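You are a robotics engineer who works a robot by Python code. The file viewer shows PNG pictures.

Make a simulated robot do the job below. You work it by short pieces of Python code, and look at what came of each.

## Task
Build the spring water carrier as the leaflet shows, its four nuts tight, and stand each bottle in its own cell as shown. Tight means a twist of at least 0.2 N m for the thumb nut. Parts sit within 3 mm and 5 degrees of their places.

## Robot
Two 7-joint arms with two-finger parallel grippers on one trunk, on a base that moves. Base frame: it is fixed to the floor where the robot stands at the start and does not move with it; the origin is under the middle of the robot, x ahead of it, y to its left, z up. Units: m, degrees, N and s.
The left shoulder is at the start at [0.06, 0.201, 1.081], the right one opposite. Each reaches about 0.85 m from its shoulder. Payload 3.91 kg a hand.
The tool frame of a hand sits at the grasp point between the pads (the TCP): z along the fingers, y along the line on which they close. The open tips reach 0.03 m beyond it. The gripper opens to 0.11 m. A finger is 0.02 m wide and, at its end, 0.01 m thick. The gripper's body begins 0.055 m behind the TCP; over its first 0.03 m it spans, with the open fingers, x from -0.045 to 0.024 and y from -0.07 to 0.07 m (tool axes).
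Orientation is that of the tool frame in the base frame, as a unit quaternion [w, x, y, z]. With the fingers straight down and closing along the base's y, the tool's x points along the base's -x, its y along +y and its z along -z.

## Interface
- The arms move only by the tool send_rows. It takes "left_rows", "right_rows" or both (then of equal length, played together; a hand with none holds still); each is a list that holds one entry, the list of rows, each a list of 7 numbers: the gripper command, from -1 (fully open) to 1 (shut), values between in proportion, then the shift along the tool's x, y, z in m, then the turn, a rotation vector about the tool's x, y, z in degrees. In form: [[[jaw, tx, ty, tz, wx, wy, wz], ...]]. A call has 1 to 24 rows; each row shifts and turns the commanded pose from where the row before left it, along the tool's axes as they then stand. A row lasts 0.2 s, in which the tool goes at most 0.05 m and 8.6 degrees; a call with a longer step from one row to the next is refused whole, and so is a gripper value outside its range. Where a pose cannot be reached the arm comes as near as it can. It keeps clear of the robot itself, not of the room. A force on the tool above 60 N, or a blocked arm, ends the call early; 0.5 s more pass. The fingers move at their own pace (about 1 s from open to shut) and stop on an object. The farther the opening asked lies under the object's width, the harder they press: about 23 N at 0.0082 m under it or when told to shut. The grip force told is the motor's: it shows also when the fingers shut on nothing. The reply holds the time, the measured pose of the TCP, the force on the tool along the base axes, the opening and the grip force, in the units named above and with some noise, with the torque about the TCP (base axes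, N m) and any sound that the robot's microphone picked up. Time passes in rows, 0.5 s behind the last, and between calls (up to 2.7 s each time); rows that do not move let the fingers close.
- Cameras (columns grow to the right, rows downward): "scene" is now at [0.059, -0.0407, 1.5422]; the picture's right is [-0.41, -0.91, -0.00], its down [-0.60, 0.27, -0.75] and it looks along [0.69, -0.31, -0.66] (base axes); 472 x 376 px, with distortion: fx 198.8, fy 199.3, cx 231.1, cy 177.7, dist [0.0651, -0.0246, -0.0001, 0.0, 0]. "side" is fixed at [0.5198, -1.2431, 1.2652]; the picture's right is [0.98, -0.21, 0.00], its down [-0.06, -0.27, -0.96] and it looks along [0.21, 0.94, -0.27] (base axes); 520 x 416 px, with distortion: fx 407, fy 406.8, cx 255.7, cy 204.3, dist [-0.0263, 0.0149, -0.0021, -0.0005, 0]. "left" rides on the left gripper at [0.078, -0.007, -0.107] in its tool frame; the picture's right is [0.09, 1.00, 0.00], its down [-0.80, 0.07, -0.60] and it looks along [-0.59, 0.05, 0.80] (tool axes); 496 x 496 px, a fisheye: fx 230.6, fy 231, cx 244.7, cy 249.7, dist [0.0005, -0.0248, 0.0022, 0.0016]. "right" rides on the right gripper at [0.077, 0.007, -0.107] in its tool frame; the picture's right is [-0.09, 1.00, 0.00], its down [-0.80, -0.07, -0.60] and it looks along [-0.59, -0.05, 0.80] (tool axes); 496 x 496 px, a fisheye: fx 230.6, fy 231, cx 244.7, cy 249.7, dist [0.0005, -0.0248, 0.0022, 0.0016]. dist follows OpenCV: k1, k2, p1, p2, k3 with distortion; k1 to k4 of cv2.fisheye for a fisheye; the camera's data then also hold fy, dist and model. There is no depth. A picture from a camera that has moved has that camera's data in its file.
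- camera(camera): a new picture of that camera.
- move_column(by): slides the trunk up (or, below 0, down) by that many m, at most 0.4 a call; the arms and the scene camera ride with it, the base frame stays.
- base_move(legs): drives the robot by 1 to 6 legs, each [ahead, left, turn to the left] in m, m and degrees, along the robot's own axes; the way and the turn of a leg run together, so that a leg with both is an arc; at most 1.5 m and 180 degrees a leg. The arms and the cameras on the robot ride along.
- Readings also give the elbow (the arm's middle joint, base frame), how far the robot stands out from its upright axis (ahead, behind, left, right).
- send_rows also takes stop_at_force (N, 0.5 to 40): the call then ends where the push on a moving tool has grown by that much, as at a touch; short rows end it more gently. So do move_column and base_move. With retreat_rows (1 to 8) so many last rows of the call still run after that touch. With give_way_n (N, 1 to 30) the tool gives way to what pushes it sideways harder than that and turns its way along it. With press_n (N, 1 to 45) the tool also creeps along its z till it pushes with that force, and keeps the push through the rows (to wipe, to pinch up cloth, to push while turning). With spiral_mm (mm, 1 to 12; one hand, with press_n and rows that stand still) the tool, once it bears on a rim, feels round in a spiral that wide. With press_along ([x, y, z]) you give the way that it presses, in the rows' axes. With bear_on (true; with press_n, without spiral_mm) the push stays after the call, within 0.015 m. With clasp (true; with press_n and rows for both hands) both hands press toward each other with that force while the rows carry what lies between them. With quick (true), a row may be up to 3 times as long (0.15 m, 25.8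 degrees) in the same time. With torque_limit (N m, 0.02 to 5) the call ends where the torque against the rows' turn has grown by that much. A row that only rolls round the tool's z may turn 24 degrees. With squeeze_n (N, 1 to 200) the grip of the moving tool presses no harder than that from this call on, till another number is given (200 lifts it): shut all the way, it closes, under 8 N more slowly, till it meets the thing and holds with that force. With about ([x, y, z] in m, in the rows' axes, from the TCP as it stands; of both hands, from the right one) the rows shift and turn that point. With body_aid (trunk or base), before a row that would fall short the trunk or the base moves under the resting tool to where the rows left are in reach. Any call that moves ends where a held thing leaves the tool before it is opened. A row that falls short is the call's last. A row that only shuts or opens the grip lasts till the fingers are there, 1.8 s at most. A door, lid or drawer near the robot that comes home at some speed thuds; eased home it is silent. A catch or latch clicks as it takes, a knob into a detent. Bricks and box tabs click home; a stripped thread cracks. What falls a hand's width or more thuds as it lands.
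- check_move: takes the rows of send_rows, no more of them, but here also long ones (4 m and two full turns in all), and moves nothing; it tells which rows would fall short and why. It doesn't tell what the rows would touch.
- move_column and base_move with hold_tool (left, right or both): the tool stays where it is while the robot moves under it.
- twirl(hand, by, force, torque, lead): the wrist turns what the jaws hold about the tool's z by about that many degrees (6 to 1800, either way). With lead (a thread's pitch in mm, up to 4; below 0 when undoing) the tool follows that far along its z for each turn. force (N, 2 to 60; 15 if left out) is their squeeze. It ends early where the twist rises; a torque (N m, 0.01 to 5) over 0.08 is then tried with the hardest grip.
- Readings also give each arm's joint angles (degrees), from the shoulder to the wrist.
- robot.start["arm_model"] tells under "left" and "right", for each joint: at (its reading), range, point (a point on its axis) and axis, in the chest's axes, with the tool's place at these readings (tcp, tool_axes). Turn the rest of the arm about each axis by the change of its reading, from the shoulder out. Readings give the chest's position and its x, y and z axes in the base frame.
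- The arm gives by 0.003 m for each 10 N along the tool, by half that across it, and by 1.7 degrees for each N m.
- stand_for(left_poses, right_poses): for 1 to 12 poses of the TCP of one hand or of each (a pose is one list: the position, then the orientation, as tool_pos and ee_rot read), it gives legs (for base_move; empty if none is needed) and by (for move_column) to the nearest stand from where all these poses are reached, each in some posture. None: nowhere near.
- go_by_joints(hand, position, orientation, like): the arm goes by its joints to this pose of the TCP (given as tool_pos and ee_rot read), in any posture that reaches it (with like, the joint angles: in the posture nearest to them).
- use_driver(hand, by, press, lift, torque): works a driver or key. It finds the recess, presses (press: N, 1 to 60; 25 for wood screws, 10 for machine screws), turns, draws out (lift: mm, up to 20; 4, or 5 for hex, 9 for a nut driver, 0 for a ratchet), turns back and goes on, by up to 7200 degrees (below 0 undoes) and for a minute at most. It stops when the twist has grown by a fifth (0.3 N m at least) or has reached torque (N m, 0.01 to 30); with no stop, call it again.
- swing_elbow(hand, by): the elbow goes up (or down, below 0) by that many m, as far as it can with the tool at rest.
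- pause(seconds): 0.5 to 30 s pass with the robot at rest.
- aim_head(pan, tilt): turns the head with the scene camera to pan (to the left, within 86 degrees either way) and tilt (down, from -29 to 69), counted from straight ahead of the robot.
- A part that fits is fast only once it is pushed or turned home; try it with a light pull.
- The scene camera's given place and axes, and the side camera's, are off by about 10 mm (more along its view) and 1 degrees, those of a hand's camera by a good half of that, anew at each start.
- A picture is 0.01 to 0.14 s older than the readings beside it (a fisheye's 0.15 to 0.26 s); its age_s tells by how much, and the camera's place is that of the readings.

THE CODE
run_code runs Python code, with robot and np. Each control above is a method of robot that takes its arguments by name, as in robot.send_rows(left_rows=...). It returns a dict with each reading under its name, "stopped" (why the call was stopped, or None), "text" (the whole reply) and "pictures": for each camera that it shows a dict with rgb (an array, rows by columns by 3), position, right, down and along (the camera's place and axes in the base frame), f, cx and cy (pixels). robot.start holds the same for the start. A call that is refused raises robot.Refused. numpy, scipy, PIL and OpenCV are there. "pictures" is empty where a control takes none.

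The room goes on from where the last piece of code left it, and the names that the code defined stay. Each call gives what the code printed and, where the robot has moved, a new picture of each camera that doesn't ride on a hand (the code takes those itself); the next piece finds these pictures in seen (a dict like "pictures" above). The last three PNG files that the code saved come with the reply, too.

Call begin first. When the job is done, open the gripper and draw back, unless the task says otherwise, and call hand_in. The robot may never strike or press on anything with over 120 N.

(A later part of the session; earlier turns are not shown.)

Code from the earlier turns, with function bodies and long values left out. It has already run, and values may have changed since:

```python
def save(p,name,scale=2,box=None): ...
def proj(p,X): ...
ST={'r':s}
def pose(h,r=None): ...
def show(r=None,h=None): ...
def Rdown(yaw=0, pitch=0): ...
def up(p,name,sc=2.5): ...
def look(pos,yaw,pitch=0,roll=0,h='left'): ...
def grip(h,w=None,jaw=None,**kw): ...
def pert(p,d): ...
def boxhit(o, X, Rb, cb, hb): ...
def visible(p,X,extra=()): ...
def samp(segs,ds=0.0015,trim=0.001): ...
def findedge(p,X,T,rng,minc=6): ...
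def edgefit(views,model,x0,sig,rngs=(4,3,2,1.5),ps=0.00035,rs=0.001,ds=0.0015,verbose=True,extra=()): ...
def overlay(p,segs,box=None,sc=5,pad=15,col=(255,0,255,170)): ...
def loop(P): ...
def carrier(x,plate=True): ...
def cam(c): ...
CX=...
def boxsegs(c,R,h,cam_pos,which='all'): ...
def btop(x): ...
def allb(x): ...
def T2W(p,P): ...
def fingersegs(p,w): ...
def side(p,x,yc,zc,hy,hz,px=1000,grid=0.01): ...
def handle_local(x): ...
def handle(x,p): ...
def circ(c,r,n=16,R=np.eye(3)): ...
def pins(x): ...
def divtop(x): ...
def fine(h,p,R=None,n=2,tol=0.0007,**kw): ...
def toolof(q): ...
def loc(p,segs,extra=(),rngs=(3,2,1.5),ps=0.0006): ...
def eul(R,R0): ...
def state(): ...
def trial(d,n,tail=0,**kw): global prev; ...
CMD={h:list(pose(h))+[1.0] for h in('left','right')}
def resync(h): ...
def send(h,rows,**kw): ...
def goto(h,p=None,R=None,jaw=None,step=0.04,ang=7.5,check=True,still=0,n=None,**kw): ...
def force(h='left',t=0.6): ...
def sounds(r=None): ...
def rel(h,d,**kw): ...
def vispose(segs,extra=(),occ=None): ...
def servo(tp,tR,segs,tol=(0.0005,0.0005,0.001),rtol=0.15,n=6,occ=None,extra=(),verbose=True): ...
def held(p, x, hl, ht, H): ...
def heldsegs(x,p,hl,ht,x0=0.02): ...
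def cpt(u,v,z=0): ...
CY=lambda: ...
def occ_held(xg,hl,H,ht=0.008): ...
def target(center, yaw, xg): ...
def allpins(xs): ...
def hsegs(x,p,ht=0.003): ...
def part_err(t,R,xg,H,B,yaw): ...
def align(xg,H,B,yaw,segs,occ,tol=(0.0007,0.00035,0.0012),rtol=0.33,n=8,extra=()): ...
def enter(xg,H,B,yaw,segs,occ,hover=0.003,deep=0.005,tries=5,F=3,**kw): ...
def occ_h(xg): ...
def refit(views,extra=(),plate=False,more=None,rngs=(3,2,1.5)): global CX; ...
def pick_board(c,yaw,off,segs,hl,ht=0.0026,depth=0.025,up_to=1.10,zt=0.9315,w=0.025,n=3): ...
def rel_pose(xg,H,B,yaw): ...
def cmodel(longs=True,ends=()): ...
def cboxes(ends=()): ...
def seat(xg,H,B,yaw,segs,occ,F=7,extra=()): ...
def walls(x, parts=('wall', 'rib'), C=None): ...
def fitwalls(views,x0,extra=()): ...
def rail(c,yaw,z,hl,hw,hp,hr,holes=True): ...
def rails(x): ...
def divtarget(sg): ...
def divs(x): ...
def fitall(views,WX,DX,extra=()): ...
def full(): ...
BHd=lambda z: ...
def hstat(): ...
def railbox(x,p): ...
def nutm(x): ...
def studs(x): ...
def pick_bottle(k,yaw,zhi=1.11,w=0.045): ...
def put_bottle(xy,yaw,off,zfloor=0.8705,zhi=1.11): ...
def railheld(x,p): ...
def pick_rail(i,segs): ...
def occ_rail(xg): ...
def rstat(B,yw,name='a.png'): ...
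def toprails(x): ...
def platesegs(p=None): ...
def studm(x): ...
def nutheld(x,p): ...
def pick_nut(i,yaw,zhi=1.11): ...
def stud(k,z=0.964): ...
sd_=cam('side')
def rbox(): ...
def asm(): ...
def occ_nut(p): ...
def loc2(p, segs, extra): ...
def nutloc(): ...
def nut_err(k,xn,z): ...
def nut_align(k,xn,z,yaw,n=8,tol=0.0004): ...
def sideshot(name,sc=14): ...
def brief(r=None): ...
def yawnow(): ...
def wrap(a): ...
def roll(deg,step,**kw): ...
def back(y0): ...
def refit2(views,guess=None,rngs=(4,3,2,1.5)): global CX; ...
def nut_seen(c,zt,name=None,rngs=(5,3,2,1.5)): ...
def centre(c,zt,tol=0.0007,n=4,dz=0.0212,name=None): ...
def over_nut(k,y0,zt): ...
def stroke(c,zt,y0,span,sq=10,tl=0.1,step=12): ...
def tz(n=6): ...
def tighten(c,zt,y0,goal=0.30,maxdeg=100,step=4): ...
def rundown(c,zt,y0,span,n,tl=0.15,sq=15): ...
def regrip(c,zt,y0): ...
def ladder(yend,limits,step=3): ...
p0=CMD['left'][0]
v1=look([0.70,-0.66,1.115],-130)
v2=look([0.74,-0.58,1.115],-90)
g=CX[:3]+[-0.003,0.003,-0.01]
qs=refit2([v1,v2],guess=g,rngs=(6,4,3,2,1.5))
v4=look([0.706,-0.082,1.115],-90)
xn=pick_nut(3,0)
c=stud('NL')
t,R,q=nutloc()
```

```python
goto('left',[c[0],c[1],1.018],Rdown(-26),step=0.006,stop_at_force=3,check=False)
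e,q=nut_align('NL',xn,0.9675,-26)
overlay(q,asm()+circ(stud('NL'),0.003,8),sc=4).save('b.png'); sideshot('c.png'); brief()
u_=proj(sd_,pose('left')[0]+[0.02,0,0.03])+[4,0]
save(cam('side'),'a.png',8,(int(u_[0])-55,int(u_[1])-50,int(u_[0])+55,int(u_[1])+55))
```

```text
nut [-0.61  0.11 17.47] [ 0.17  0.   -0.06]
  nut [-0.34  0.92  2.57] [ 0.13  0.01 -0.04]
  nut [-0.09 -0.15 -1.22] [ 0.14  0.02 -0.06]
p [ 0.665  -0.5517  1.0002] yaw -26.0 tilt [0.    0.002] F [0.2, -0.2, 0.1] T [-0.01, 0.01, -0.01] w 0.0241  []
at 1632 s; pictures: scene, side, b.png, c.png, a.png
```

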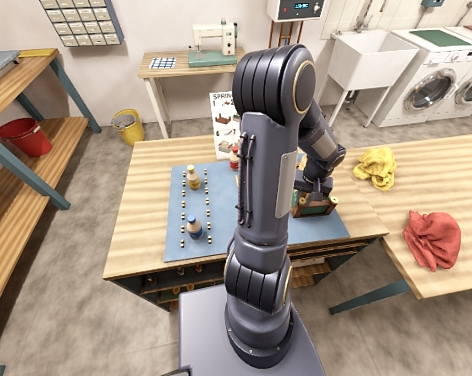

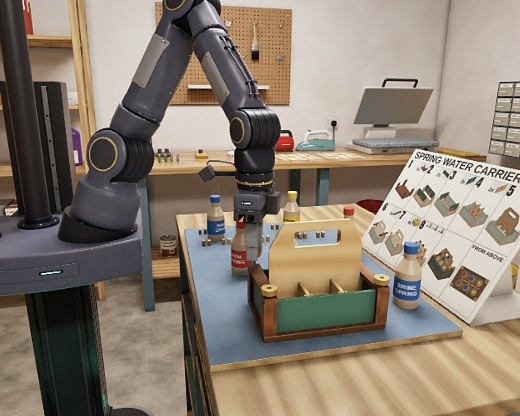

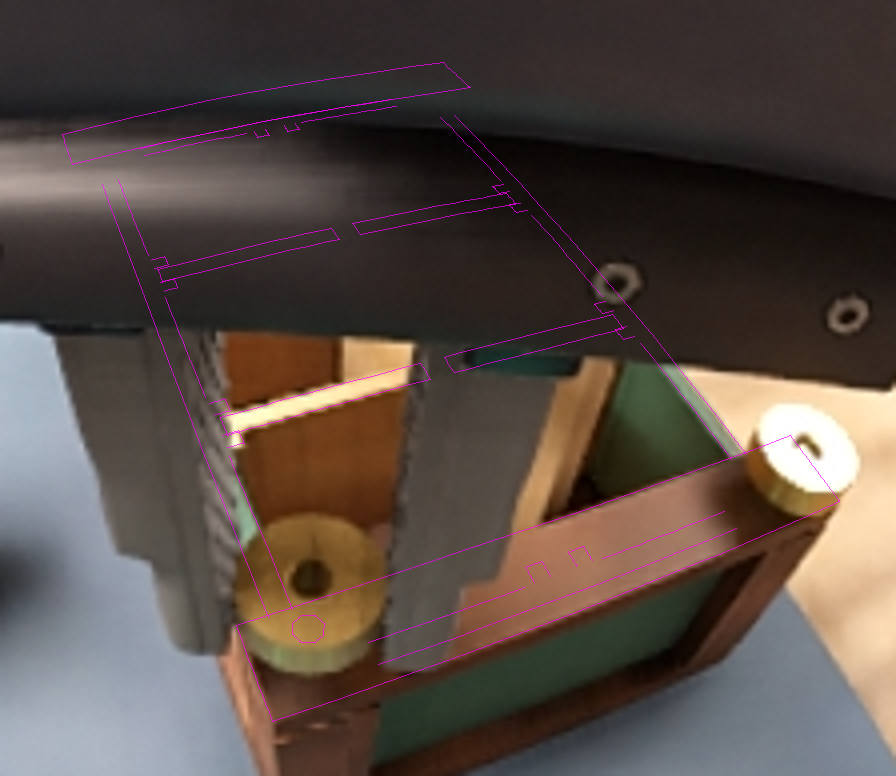

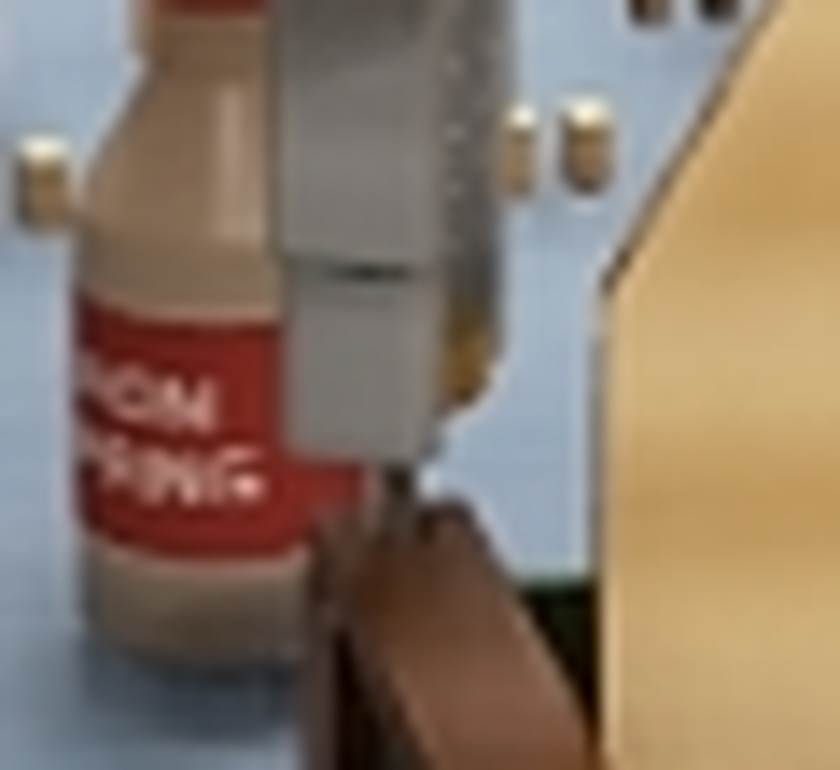

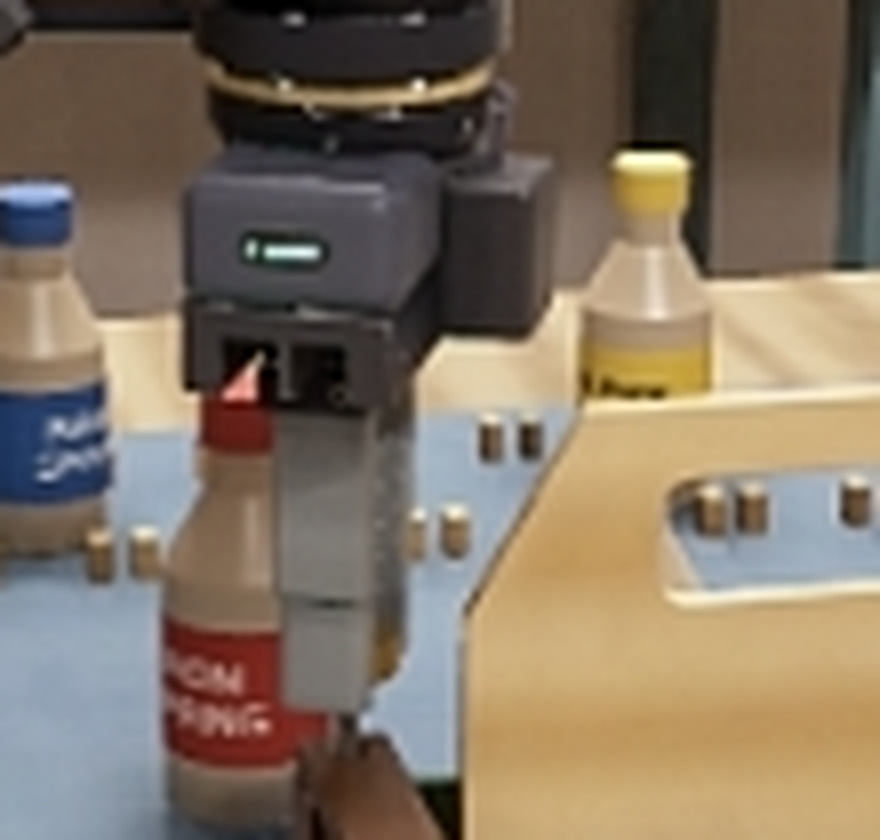

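```python
r=rel('left',[0,0,-0.0145],step=0.0008,stop_at_force=3,check=False); brief(); print(force())
e,R,q=nut_err('NL',xn,0.964); print(e*1000, q['tp2']); sideshot('c.png')
```

```text
STOPPED stopped in row 8 (left hand): the force on the tool changed by as much as was asked; the commanded pose now lies on the row's line, as far along as the tool got
p [ 0.6669 -0.5516  0.9942] yaw -26.0 tilt [0.    0.002] F [0.4, 0.6, -0.1] T [0.0, 0.02, -0.01] w 0.0241 stopped in row 8 (left hand): the force on the tool changed by as much as was asked; the commanded pose now lies on the row's line, as far along as the tool got []
[-0.2  -0.34 -0.49]
[ 1.4245 -0.527  -3.5039] [ 0.6678 -0.552   0.9945]
at 1635 s; pictures: scene, side, c.png
```

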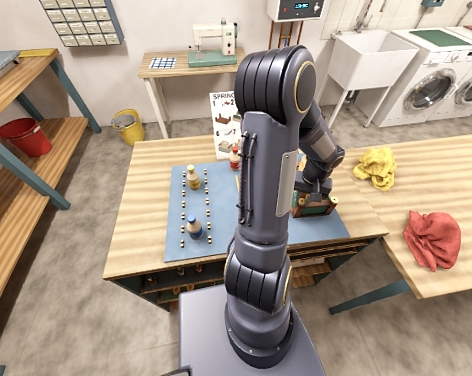

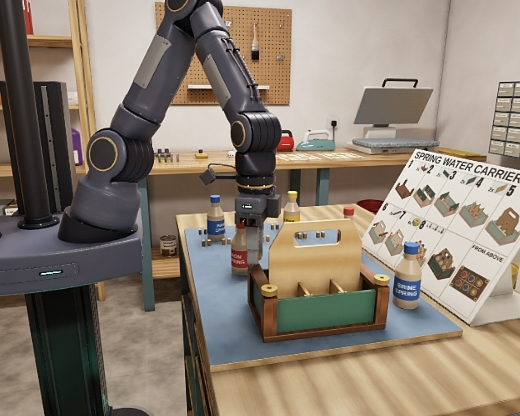

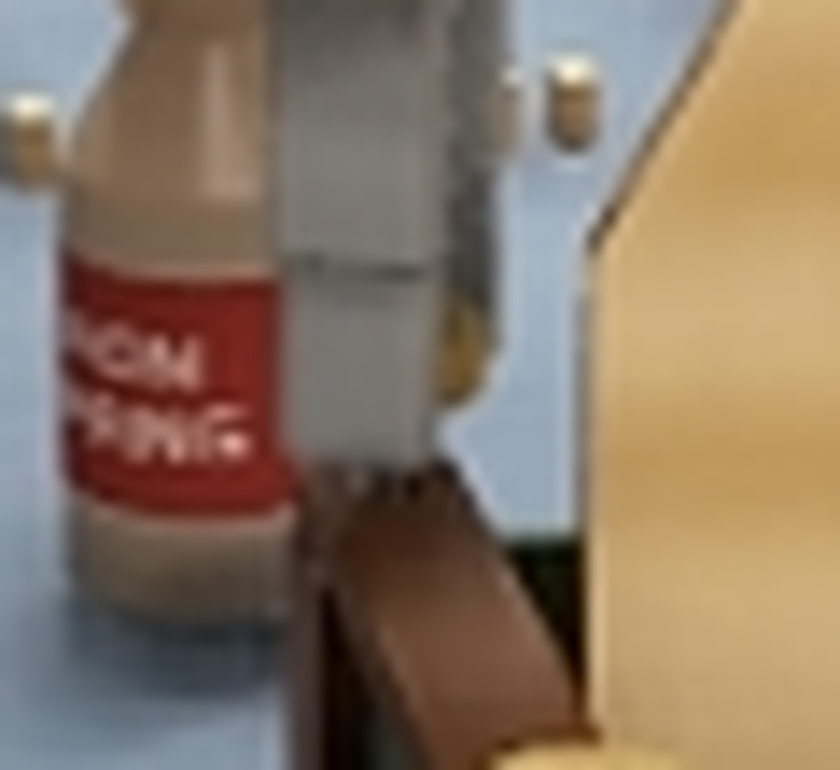

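```python
p=cam('left'); overlay(p,nutheld(xn[:3],p),sc=8,pad=25).save('a.png')
e,q=nut_align('NL',xn,0.9655,-26); brief()
p=cam('left'); x2,_,_=edgefit([p],nutheld,xn[:3],[.0007,.0003,.0005],ps=1e-6,rs=1e-6,rngs=(2.5,2,1.5))
overlay(q,asm()+circ(stud('NL'),0.003,8),sc=4).save('b.png'); sideshot('c.png')
```

```text
nut [ 1.42 -0.55 -5.01] [ 0.11  0.01 -0.05]
  nut [-0.14 -0.01  0.37] [ 0.13  0.04 -0.09]
p [ 0.6656 -0.5513  0.9996] yaw -26.0 tilt [0.    0.002] F [-0.3, 0.2, -0.2] T [0.02, 0.0, 0.01] w 0.0241  []
x [-0.00011, -0.00011, 0.01915]
sd [0.00029, 0.00015, 0.00043] n [36] med 0.46
at 1637 s; pictures: scene, side, a.png, b.png, c.png
```

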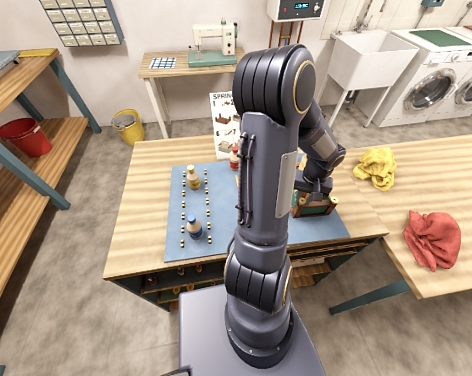

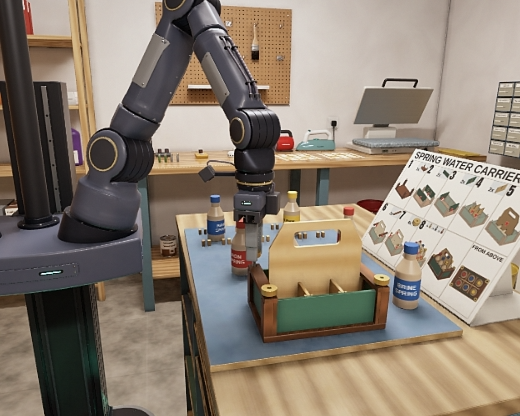

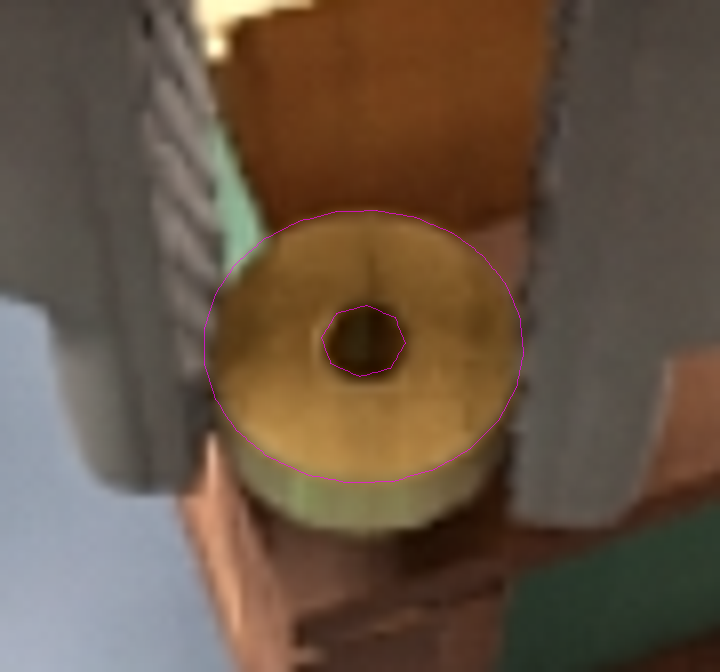

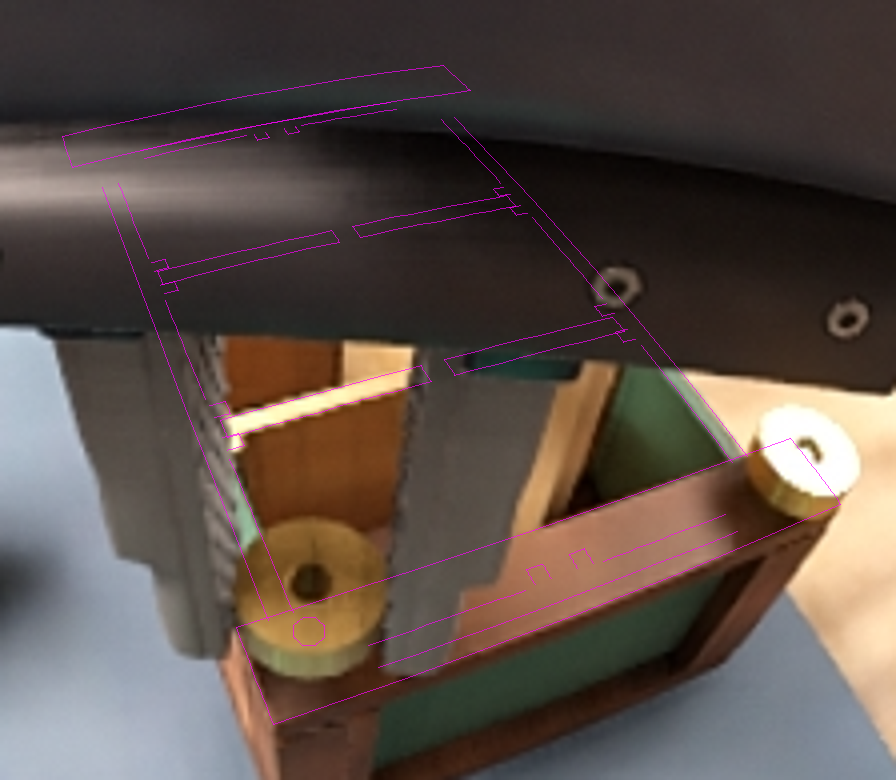

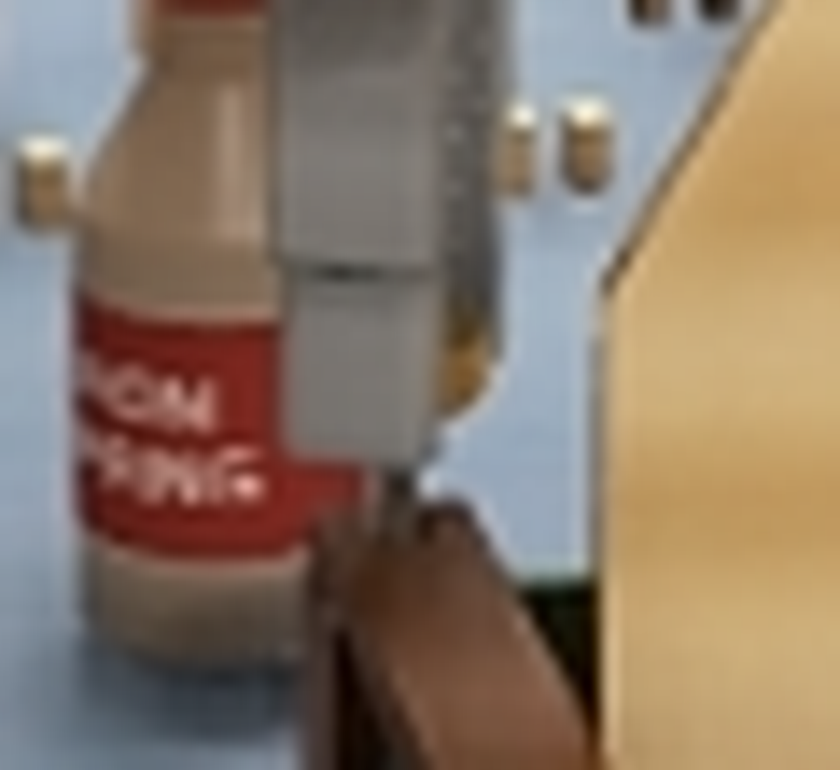

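```python
r=rel('left',[0,0,-0.0135],step=0.0008,stop_at_force=3,check=False); brief(); print(force())
e,R,q=nut_err('NL',xn,0.964); print(e*1000, q['tp2']); sideshot('c.png')
```

```text
STOPPED stopped in row 8 (left hand): the force on the tool changed by as much as was asked; the commanded pose now lies on the row's line, as far along as the tool got
p [ 0.6647 -0.5515  0.9953] yaw -26.0 tilt [0.    0.002] F [-0.1, 0.6, -1.0] T [0.01, 0.01, -0.01] w 0.0241 stopped in row 8 (left hand): the force on the tool changed by as much as was asked; the commanded pose now lies on the row's line, as far along as the tool got []
[ 0.09  0.38 -0.4 ]
[-0.8998 -0.3008 -2.4704] [ 0.6655 -0.5518  0.9955]
at 1640 s; pictures: scene, side, c.png
```

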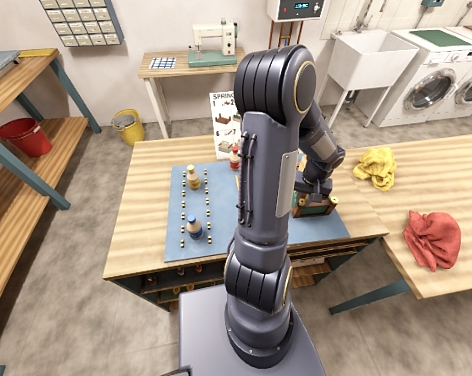

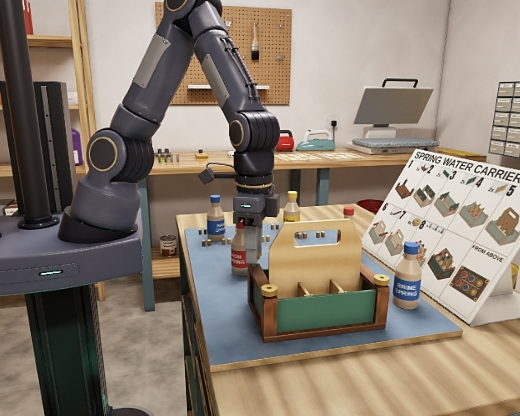

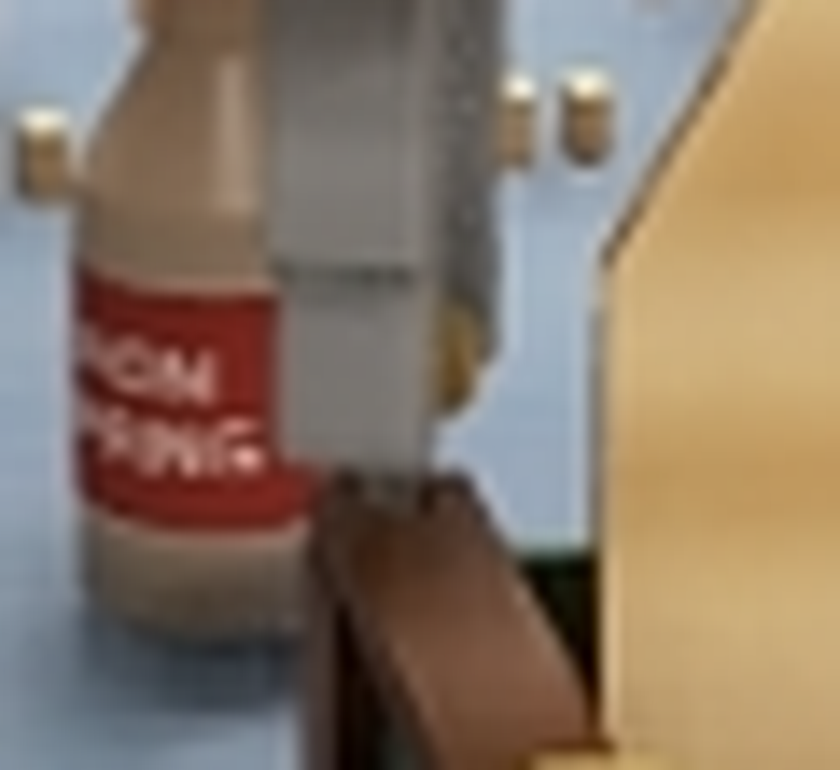

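```python
e,q=nut_align('NL',xn,0.963,-26,tol=0.00035); brief()
r=rel('left',[0,0,-0.005],step=0.0006,stop_at_force=3,check=False); brief(); print(force())
e,R,q=nut_err('NL',xn,0.964); print(e*1000, q['tp2']); sideshot('c.png')
```

```text
nut [-0.91 -0.31 -1.47] [ 0.13  0.05 -0.04]
  nut [ 0.26  0.06 -0.88] [ 0.1  -0.04 -0.02]
p [ 0.666  -0.5512  0.9958] yaw -26.0 tilt [0.    0.002] F [1.3, 0.0, -0.5] T [0.03, -0.02, 0.01] w 0.0241  []
p [ 0.6648 -0.5519  0.9924] yaw -26.0 tilt [0.001 0.004] F [-0.6, 0.7, -0.9] T [0.01, -0.03, 0.03] w 0.0241  []
[-0.12 -0.17 -0.62]
[-0.2107  0.1865 -5.4336] [ 0.6662 -0.5513  0.9925]
at 1645 s; pictures: scene, side, c.png
```

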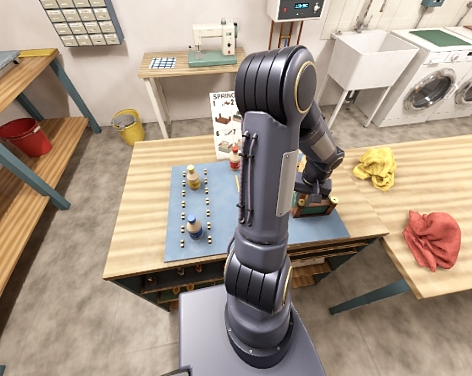

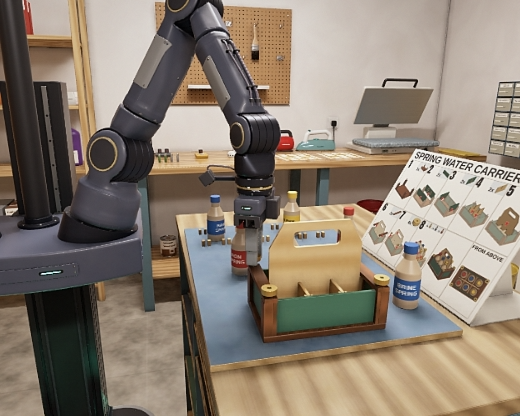

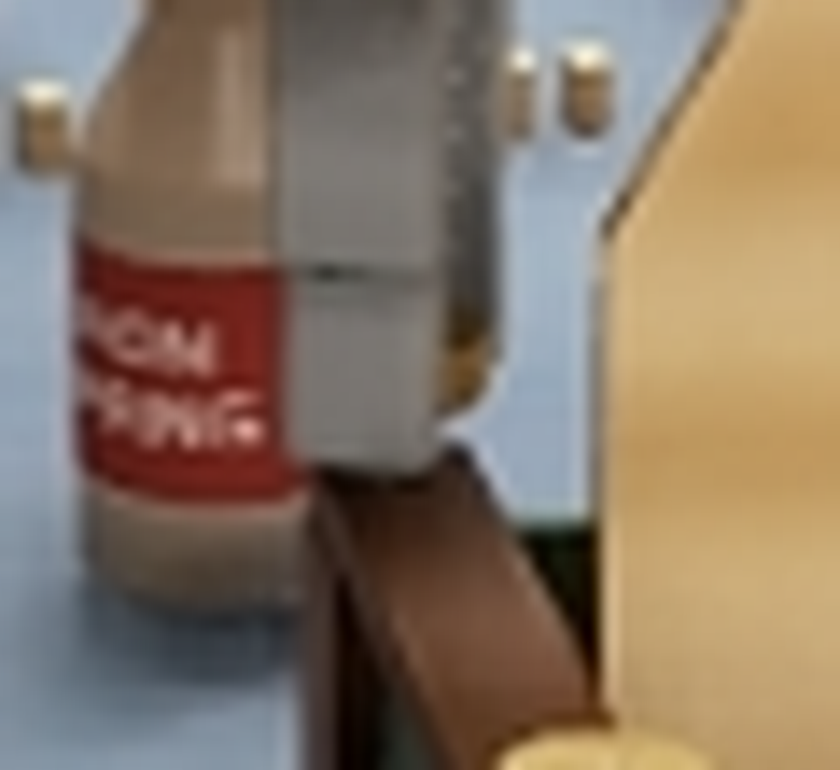

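```python
r=rel('left',[0,0,-0.005],step=0.0006,stop_at_force=3,check=False); brief(); print(force())
e,R,q=nut_err('NL',xn,0.964); print(e*1000, q['tp2']); sideshot('c.png')
```

```text
STOPPED stopped in row 7 (left hand): the force on the tool changed by as much as was asked; the commanded pose now lies on the row's line, as far along as the tool got
p [ 0.6661 -0.5512  0.9887] yaw -26.0 tilt [-0.001  0.002] F [-0.2, 0.8, -1.8] T [-0.01, 0.01, 0.0] w 0.0241 stopped in row 7 (left hand): the force on the tool changed by as much as was asked; the commanded pose now lies on the row's line, as far along as the tool got []
[-0.63  1.35 -1.52]
[ 0.4447  0.1615 -9.529 ] [ 0.6669 -0.5513  0.9884]
at 1648 s; pictures: scene, side, c.png
```

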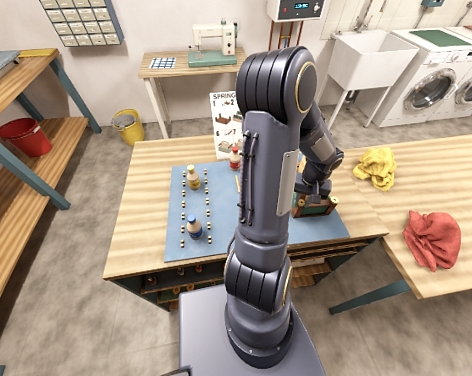

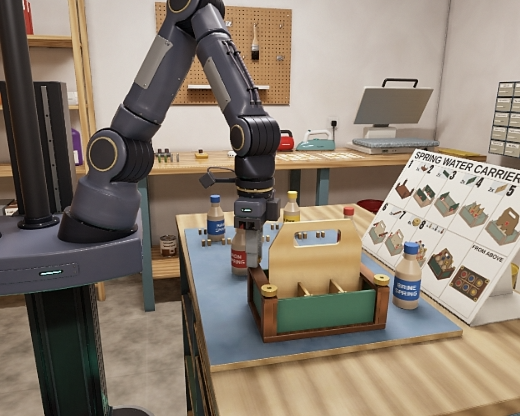

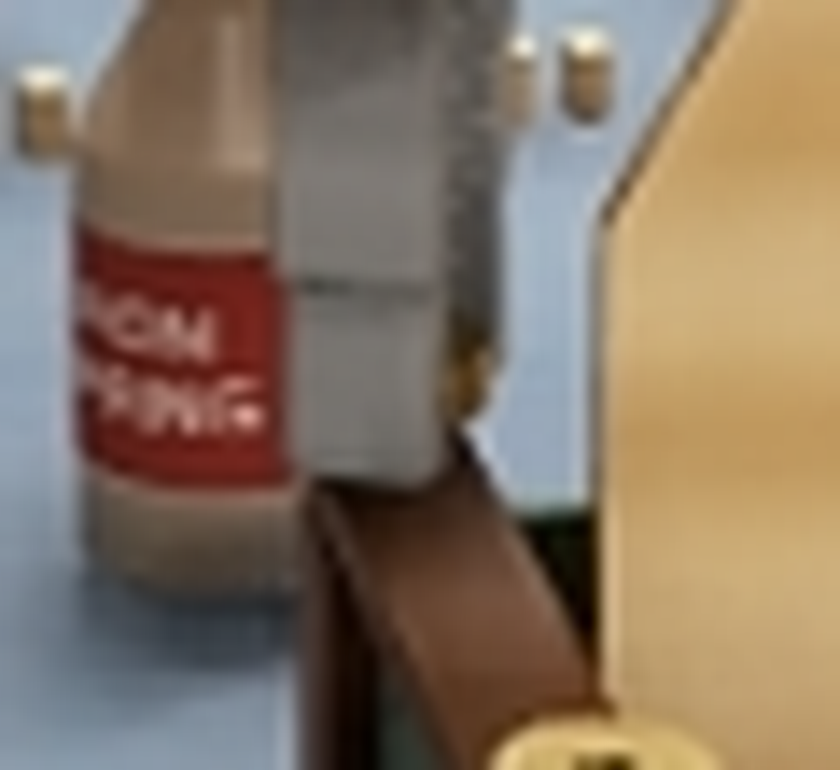

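```python
r=roll(72,8,press_n=4,torque_limit=0.15); brief(); print(force())
u_=proj(sd_,pose('left')[0]+[0.02,0,0.03])+[4,0]
save(cam('side'),'a.png',8,(int(u_[0])-55,int(u_[1])-50,int(u_[0])+55,int(u_[1])+55))
t,R,q=nutloc(); print(t, q['tp2']-pose('left')[0]); overlay(q,asm()+circ(stud('NL'),0.003,8),sc=3).save('b.png')
```

```text
p [ 0.6659 -0.5512  0.9884] yaw -97.9 tilt [0.002 0.001] F [-1.3, 0.4, 4.4] T [0.02, 0.01, 0.02] w 0.0235  []
[-0.83  0.49  3.89]
[ 0.6658 -0.5516  0.9884] [-0.0001 -0.0004 -0.    ]
at 1651 s; pictures: scene, side, a.png, b.png
```

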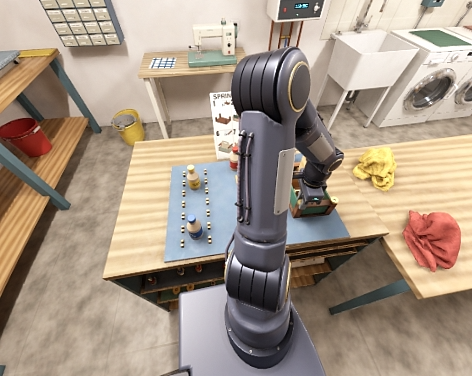

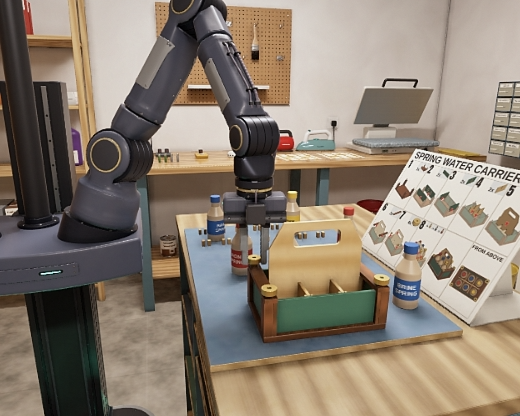

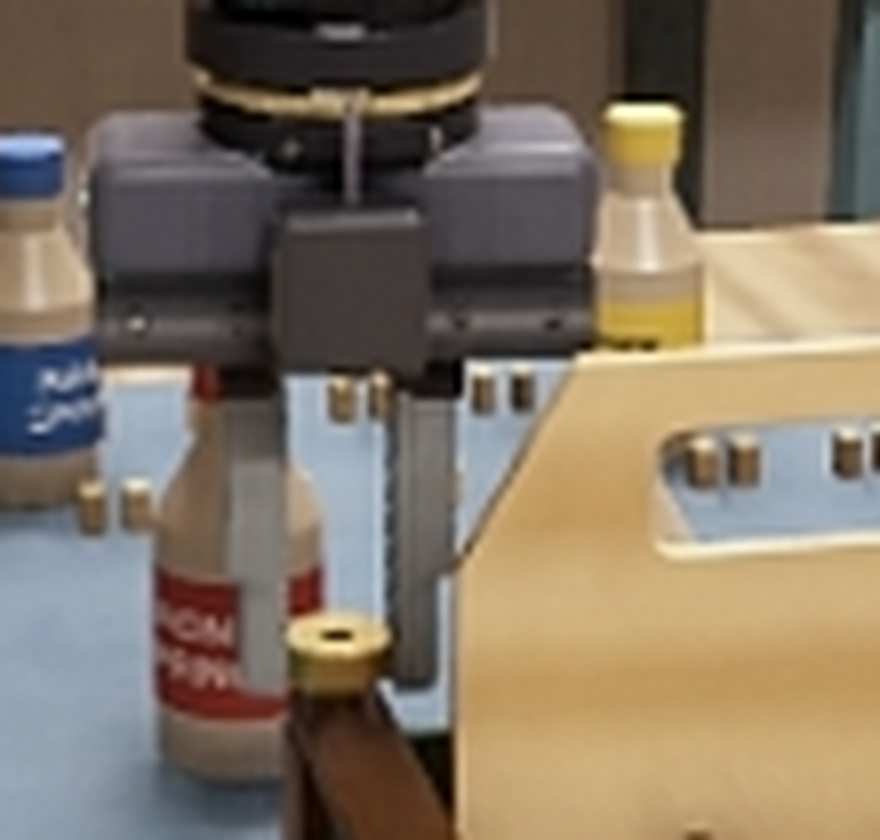

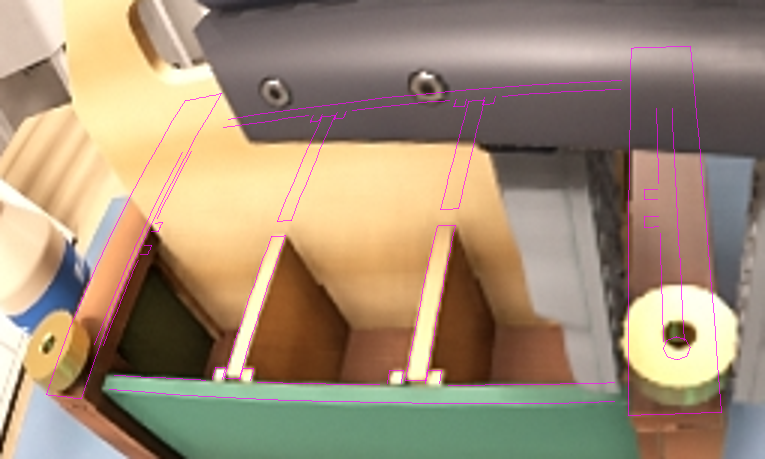

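```python
zt=0.9688; c=stud('NL',zt); c0=c.copy()
c,zt,hit=rundown(c,zt,-16,90,5); print(c,(c-c0)*1000,zt,hit)
```

```text
centre [ 0.6659 -0.5506] [-0.6 -0.2  0.5]
p [ 0.6659 -0.5519  0.9892] yaw -106.3 tilt [0. 0.] F [2.0, 0.2, 0.4] T [-0.01, -0.03, 0.05] w 0.024  []
  centre [ 0.6655 -0.5519] [-0.  -0.1  0.7]
p [ 0.6651 -0.552   0.9897] yaw -106.1 tilt [-0.004 -0.001] F [-1.1, -0.6, 2.2] T [-0.03, -0.01, 0.0] w 0.0237  []
  centre [ 0.6658 -0.5515] [-0.2 -0.1  1. ]
p [ 0.6663 -0.5519  0.9896] yaw -105.8 tilt [0.003 0.002] F [1.5, 1.8, 1.2] T [0.01, -0.03, 0.03] w 0.0237  []
  centre [ 0.6656 -0.5524] [ 0.5 -0.2 -0.8]
p [ 0.6671 -0.5519  0.9883] yaw -106.3 tilt [0.    0.003] F [-1.2, 2.6, 0.0] T [-0.02, 0.01, -0.01] w 0.0236  []
  centre [ 0.6663 -0.5511] [0.1 0.6 0.1]
p [ 0.6657 -0.5506  0.9884] yaw -106.0 tilt [ 0.001 -0.002] F [2.6, -0.6, 1.6] T [-0.02, -0.03, 0.0] w 0.0237  []
[ 0.6663 -0.5511  0.968 ] [-0.1761  0.2584 -0.8   ] 0.9678000000000001 False
at 1693 s; pictures: scene, side, c.png
```

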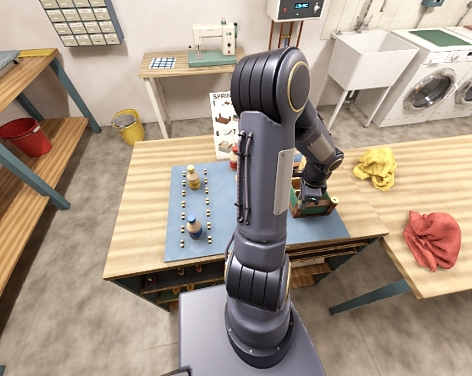

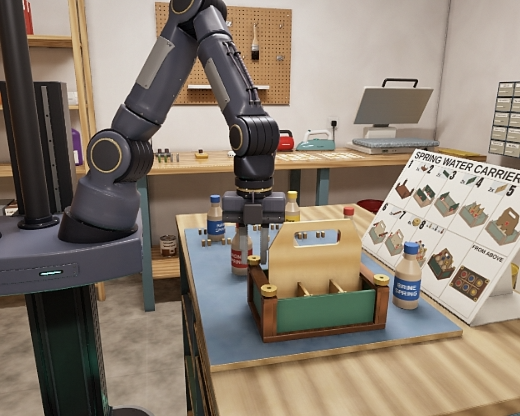

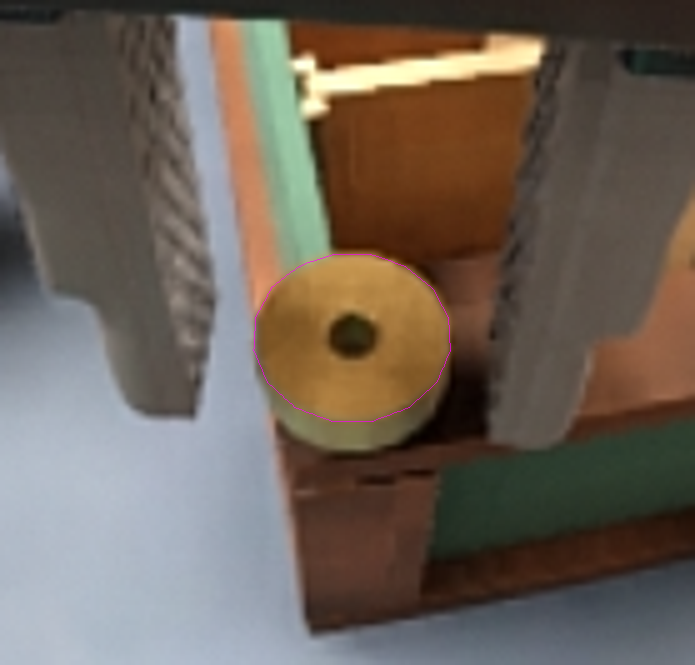

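```python
c,zt,hit=rundown(c,zt,-16,90,7); print(c,(c-c0)*1000,zt,hit)
```

```text
centre [ 0.6657 -0.5509] [-0.1 -0.2  0.2]
p [ 0.6655 -0.5511  0.9881] yaw -106.0 tilt [-0.001  0.002] F [1.7, 0.9, 1.1] T [-0.02, 0.01, -0.02] w 0.0237  []
  centre [ 0.6657 -0.5513] [-0.2  0.6  0.5]
p [ 0.6662 -0.5512  0.9894] yaw -106.2 tilt [-0.    -0.003] F [1.0, -0.9, 2.1] T [0.01, -0.02, 0.01] w 0.0237  []
  centre [ 0.6647 -0.5505] [ 0.3 -0.2  0.3]
p [ 0.6648 -0.5501  0.9876] yaw -106.1 tilt [-0.001  0.002] F [-1.5, 2.0, 0.0] T [-0.03, -0.05, 0.06] w 0.0236  []
  centre [ 0.6649 -0.5505] [-0.1  0.7 -0.6]
p [ 0.6662 -0.5495  0.988 ] yaw -105.8 tilt [0.    0.003] F [1.4, 1.8, 1.7] T [-0.01, 0.02, 0.03] w 0.0234  []
  centre [ 0.6653 -0.5501] [0.4 0.4 0.5]
p [ 0.6658 -0.5516  0.9867] yaw -105.8 tilt [-0.004 -0.005] F [0.1, 0.2, 2.7] T [-0.04, 0.01, 0.0] w 0.0236  []
  centre [ 0.6659 -0.5512] [-0.   0.1 -0.7]
p [ 0.6654 -0.5499  0.987 ] yaw -106.0 tilt [-0.003  0.   ] F [-1.5, 0.0, 0.5] T [0.06, -0.03, -0.02] w 0.0234  []
  centre [ 0.6664 -0.5503] [-0.3 -0.   1. ]
p [ 0.6661 -0.5511  0.9872] yaw -106.0 tilt [0.    0.003] F [-1.8, 1.0, 1.6] T [0.0, -0.02, 0.02] w 0.0235  []
[ 0.6664 -0.5503  0.9666] [-0.0622  1.081  -2.2   ] 0.9664000000000003 False
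at 1748 s; pictures: scene, side, c.png
```

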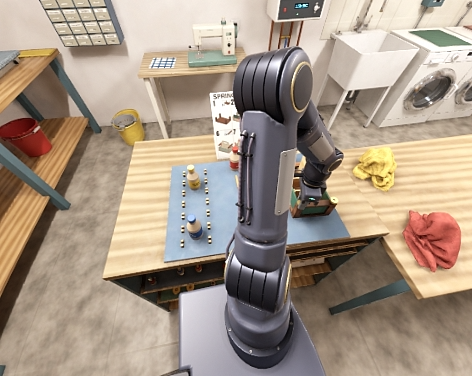

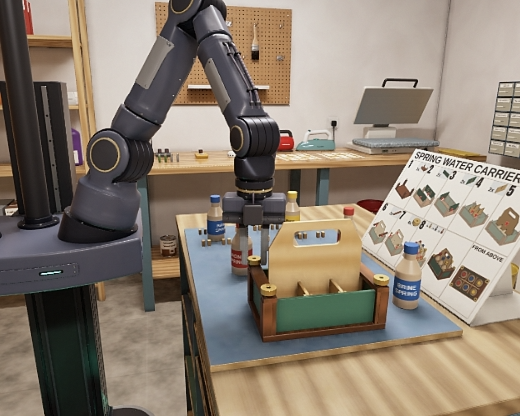

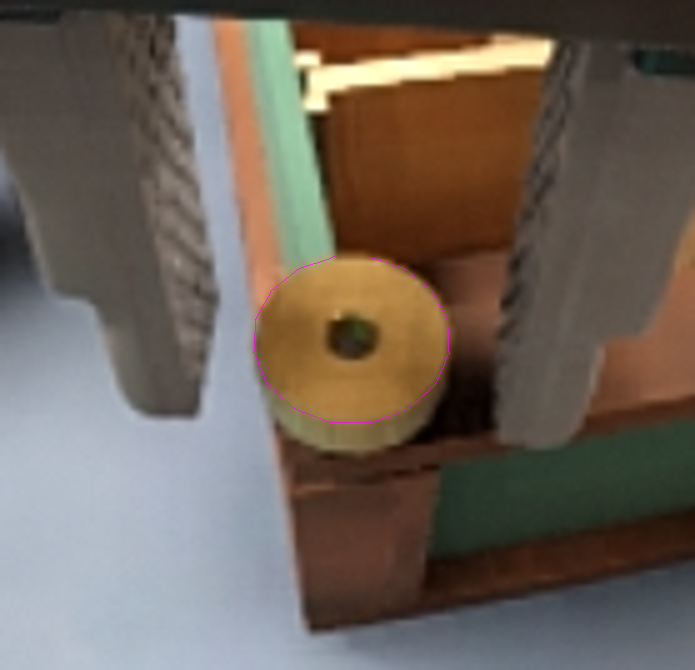

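```python
c,zt,hit=rundown(c,zt,-16,90,6); print(c,(c-c0)*1000,zt,hit)
```

```text
centre [ 0.6661 -0.5484] [-0.3 -0.3 -0.2]
p [ 0.6667 -0.5485  0.9872] yaw -105.9 tilt [-0.005  0.004] F [-0.9, 2.7, 1.6] T [-0.01, 0.03, 0.01] w 0.0237  []
  centre [ 0.6675 -0.5485] [-0.6  0.1  0.4]
p [ 0.6675 -0.548   0.987 ] yaw -105.8 tilt [-0.001  0.002] F [0.1, -0.7, 1.1] T [-0.11, 0.0, 0.03] w 0.0234  []
  centre [ 0.6674 -0.5495] [ 0.2 -0.  -0. ]
p [ 0.6673 -0.5499  0.987 ] yaw -105.6 tilt [-0.002  0.003] F [-1.5, 2.6, 1.2] T [-0.03, -0.04, 0.11] w 0.0233  []
  centre [ 0.6673 -0.5491] [ 0.3 -0.1  0.5]
p [ 0.6672 -0.5485  0.9874] yaw -40.0 tilt [-0.002  0.001] F [-1.0, -0.2, 0.7] T [-0.03, -0.02, -0.12] w 0.0232 stopped in row 3 (left hand): the torque grew by the amount asked; the commanded pose is now the measured one []
[ 0.6673 -0.5491  0.9658] [ 0.8166  2.3085 -3.    ] 0.9656000000000003 True
at 1780 s; pictures: scene, side, c.png
```

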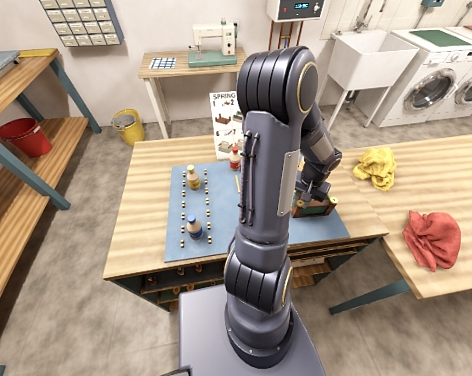

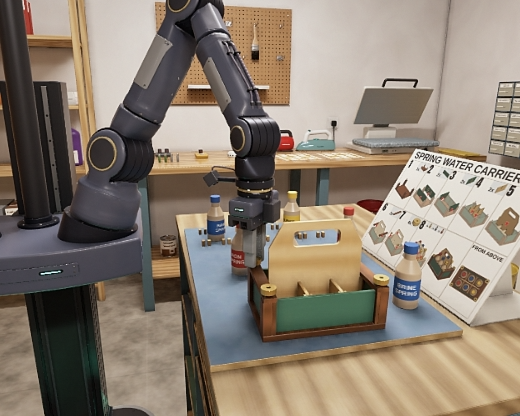

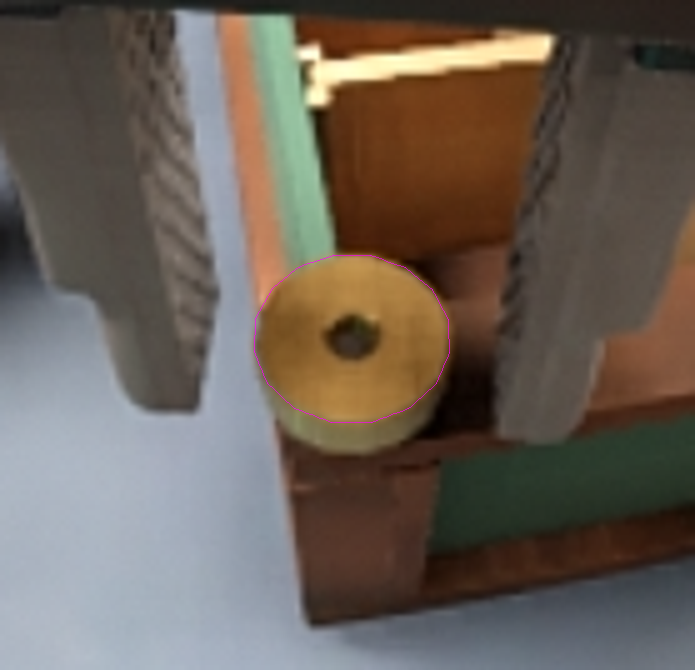

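```python
zt=0.9657
c=regrip(c,zt,-16); ok=ladder(-106,[0.15,0.2,0.25,0.3,0.34,0.38]); print(ok); brief()
c=regrip(c,zt,-16); ok=ladder(-106,[0.25,0.3,0.34,0.38]); print(ok); brief()
```

```text
centre [ 0.6669 -0.5496] [-0.3  0.4  0.8]
limit 0.15 base 0.0 turned 2.4 T -0.09 w 0.0252 stopped []
limit 0.2 base -0.037 turned 37.5 T -0.1 w 0.0232 stopped []
limit 0.25 base -0.033 turned 26.4 T -0.14 w 0.0232 stopped []
limit 0.3 base -0.05 turned 17.9 T -0.12 w 0.0232 stopped []
no room
None
p [ 0.6678 -0.5483  0.9867] yaw -100.1 tilt [-0.005  0.006] F [-0.9, -0.2, 1.2] T [-0.04, 0.01, -0.12] w 0.0232 stopped in row 8 (left hand): the torque grew by the amount asked; the commanded pose is now the measured one []
  centre [ 0.667 -0.548] [-0.   0.2 -0.1]
limit 0.25 base 0.037 turned 2.2 T 0.03 w 0.0238 stopped []
limit 0.3 base 0.087 turned 64.5 T -0.12 w 0.0233 stopped []
limit 0.34 base -0.067 turned 1.8 T -0.17 w 0.0233 stopped []
limit 0.38 base -0.05 turned 2.3 T -0.12 w 0.0233 stopped []
True
p [ 0.6669 -0.5486  0.9873] yaw -87.0 tilt [0.003 0.006] F [1.8, 0.0, 1.1] T [-0.01, 0.05, -0.12] w 0.0233 stopped in row 3 (left hand): the torque grew by the amount asked; the commanded pose is now the measured one []
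at 1820 s; pictures: scene, side, c.png
```

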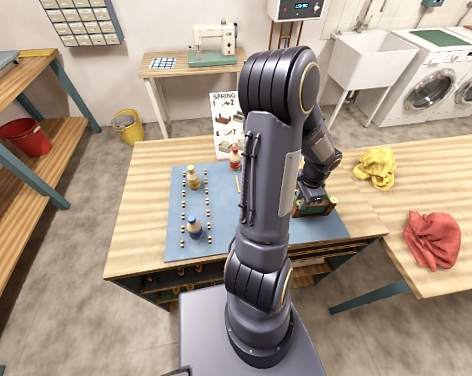

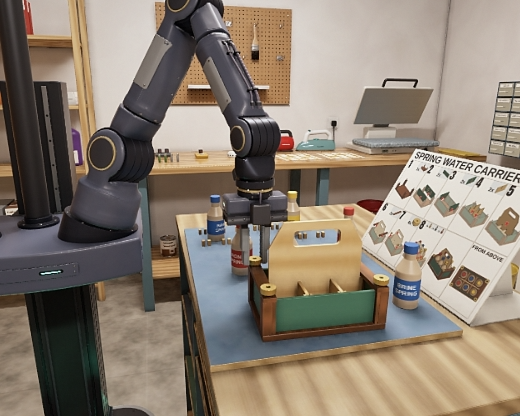

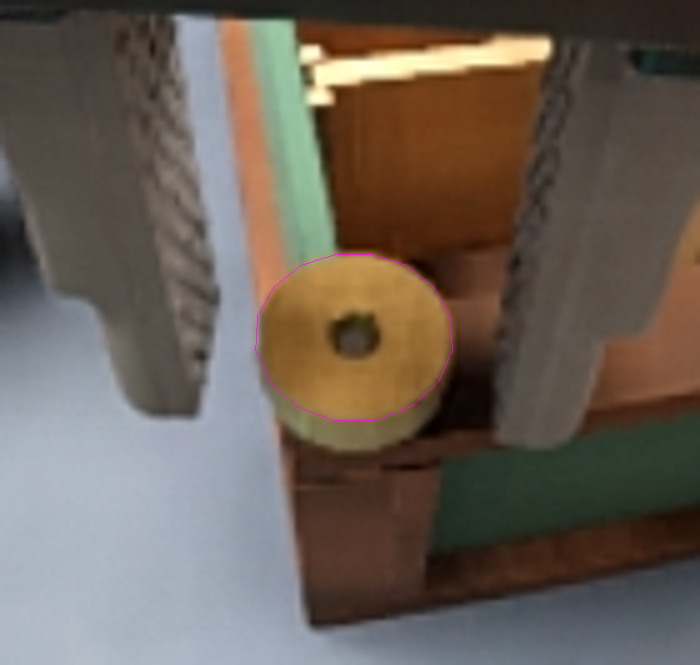

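```python
grip('left',0.04); rel('left',[0,0,0.03],step=0.008,check=False); p0=CMD['left'][0]; goto('left',[p0[0],p0[1],1.115],step=0.02,check=False)
v2=look([0.74,-0.58,1.115],-90); v1=look([0.70,-0.66,1.115],-130)
g=CX[:3]+[0.001,0.002,-0.005]
qs=refit2([v1,v2],guess=g,rngs=(6,4,3,2,1.5)); overlay(qs[0],asm(),sc=3).save('a.png')
c=over_nut('NR',-70,0.9657); print(c)
if c is not None:
    c=regrip(c,0.9657,-70); print(ladder(-174,[0.2,0.28,0.34])); brief()
```

```text
resync [ 1.5  4.  -2.1] [-0.3242 -0.     -0.    ]
630 [ 0.7419 -0.5789  1.1125] 0.3 [49.3, 7.4, 9.7, 93.1, -17.7, 67.3, -37.5]
631 [ 0.7004 -0.663   1.1155] 0.5 [43.6, 16.2, 20.6, 85.7, -25.1, 72.5, -60.7]
carrier [ 0.7643 -0.6109 -0.0292] moved [ 0.53  1.5  -0.99]
  centre [ 0.6639 -0.668 ] [ 0.5  0.3 -0.9]
[ 0.6639 -0.668   0.9657]
  centre [ 0.6632 -0.6689] [-0.2  0.2 -0.1]
limit 0.2 base -0.013 turned 17.8 T -0.19 w 0.0235 stopped []
limit 0.28 base -0.033 turned 1.1 T -0.15 w 0.0235 stopped []
limit 0.34 base -0.05 turned 2.2 T -0.22 w 0.0235 stopped []
True
p [ 0.6624 -0.6685  0.9859] yaw -91.1 tilt [0.    0.008] F [-1.4, 1.1, -0.1] T [0.02, 0.02, -0.22] w 0.0235 stopped in row 3 (left hand): the torque grew by the amount asked; the commanded pose is now the measured one []
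at 1852 s; pictures: scene, side, a.png, c.png
```

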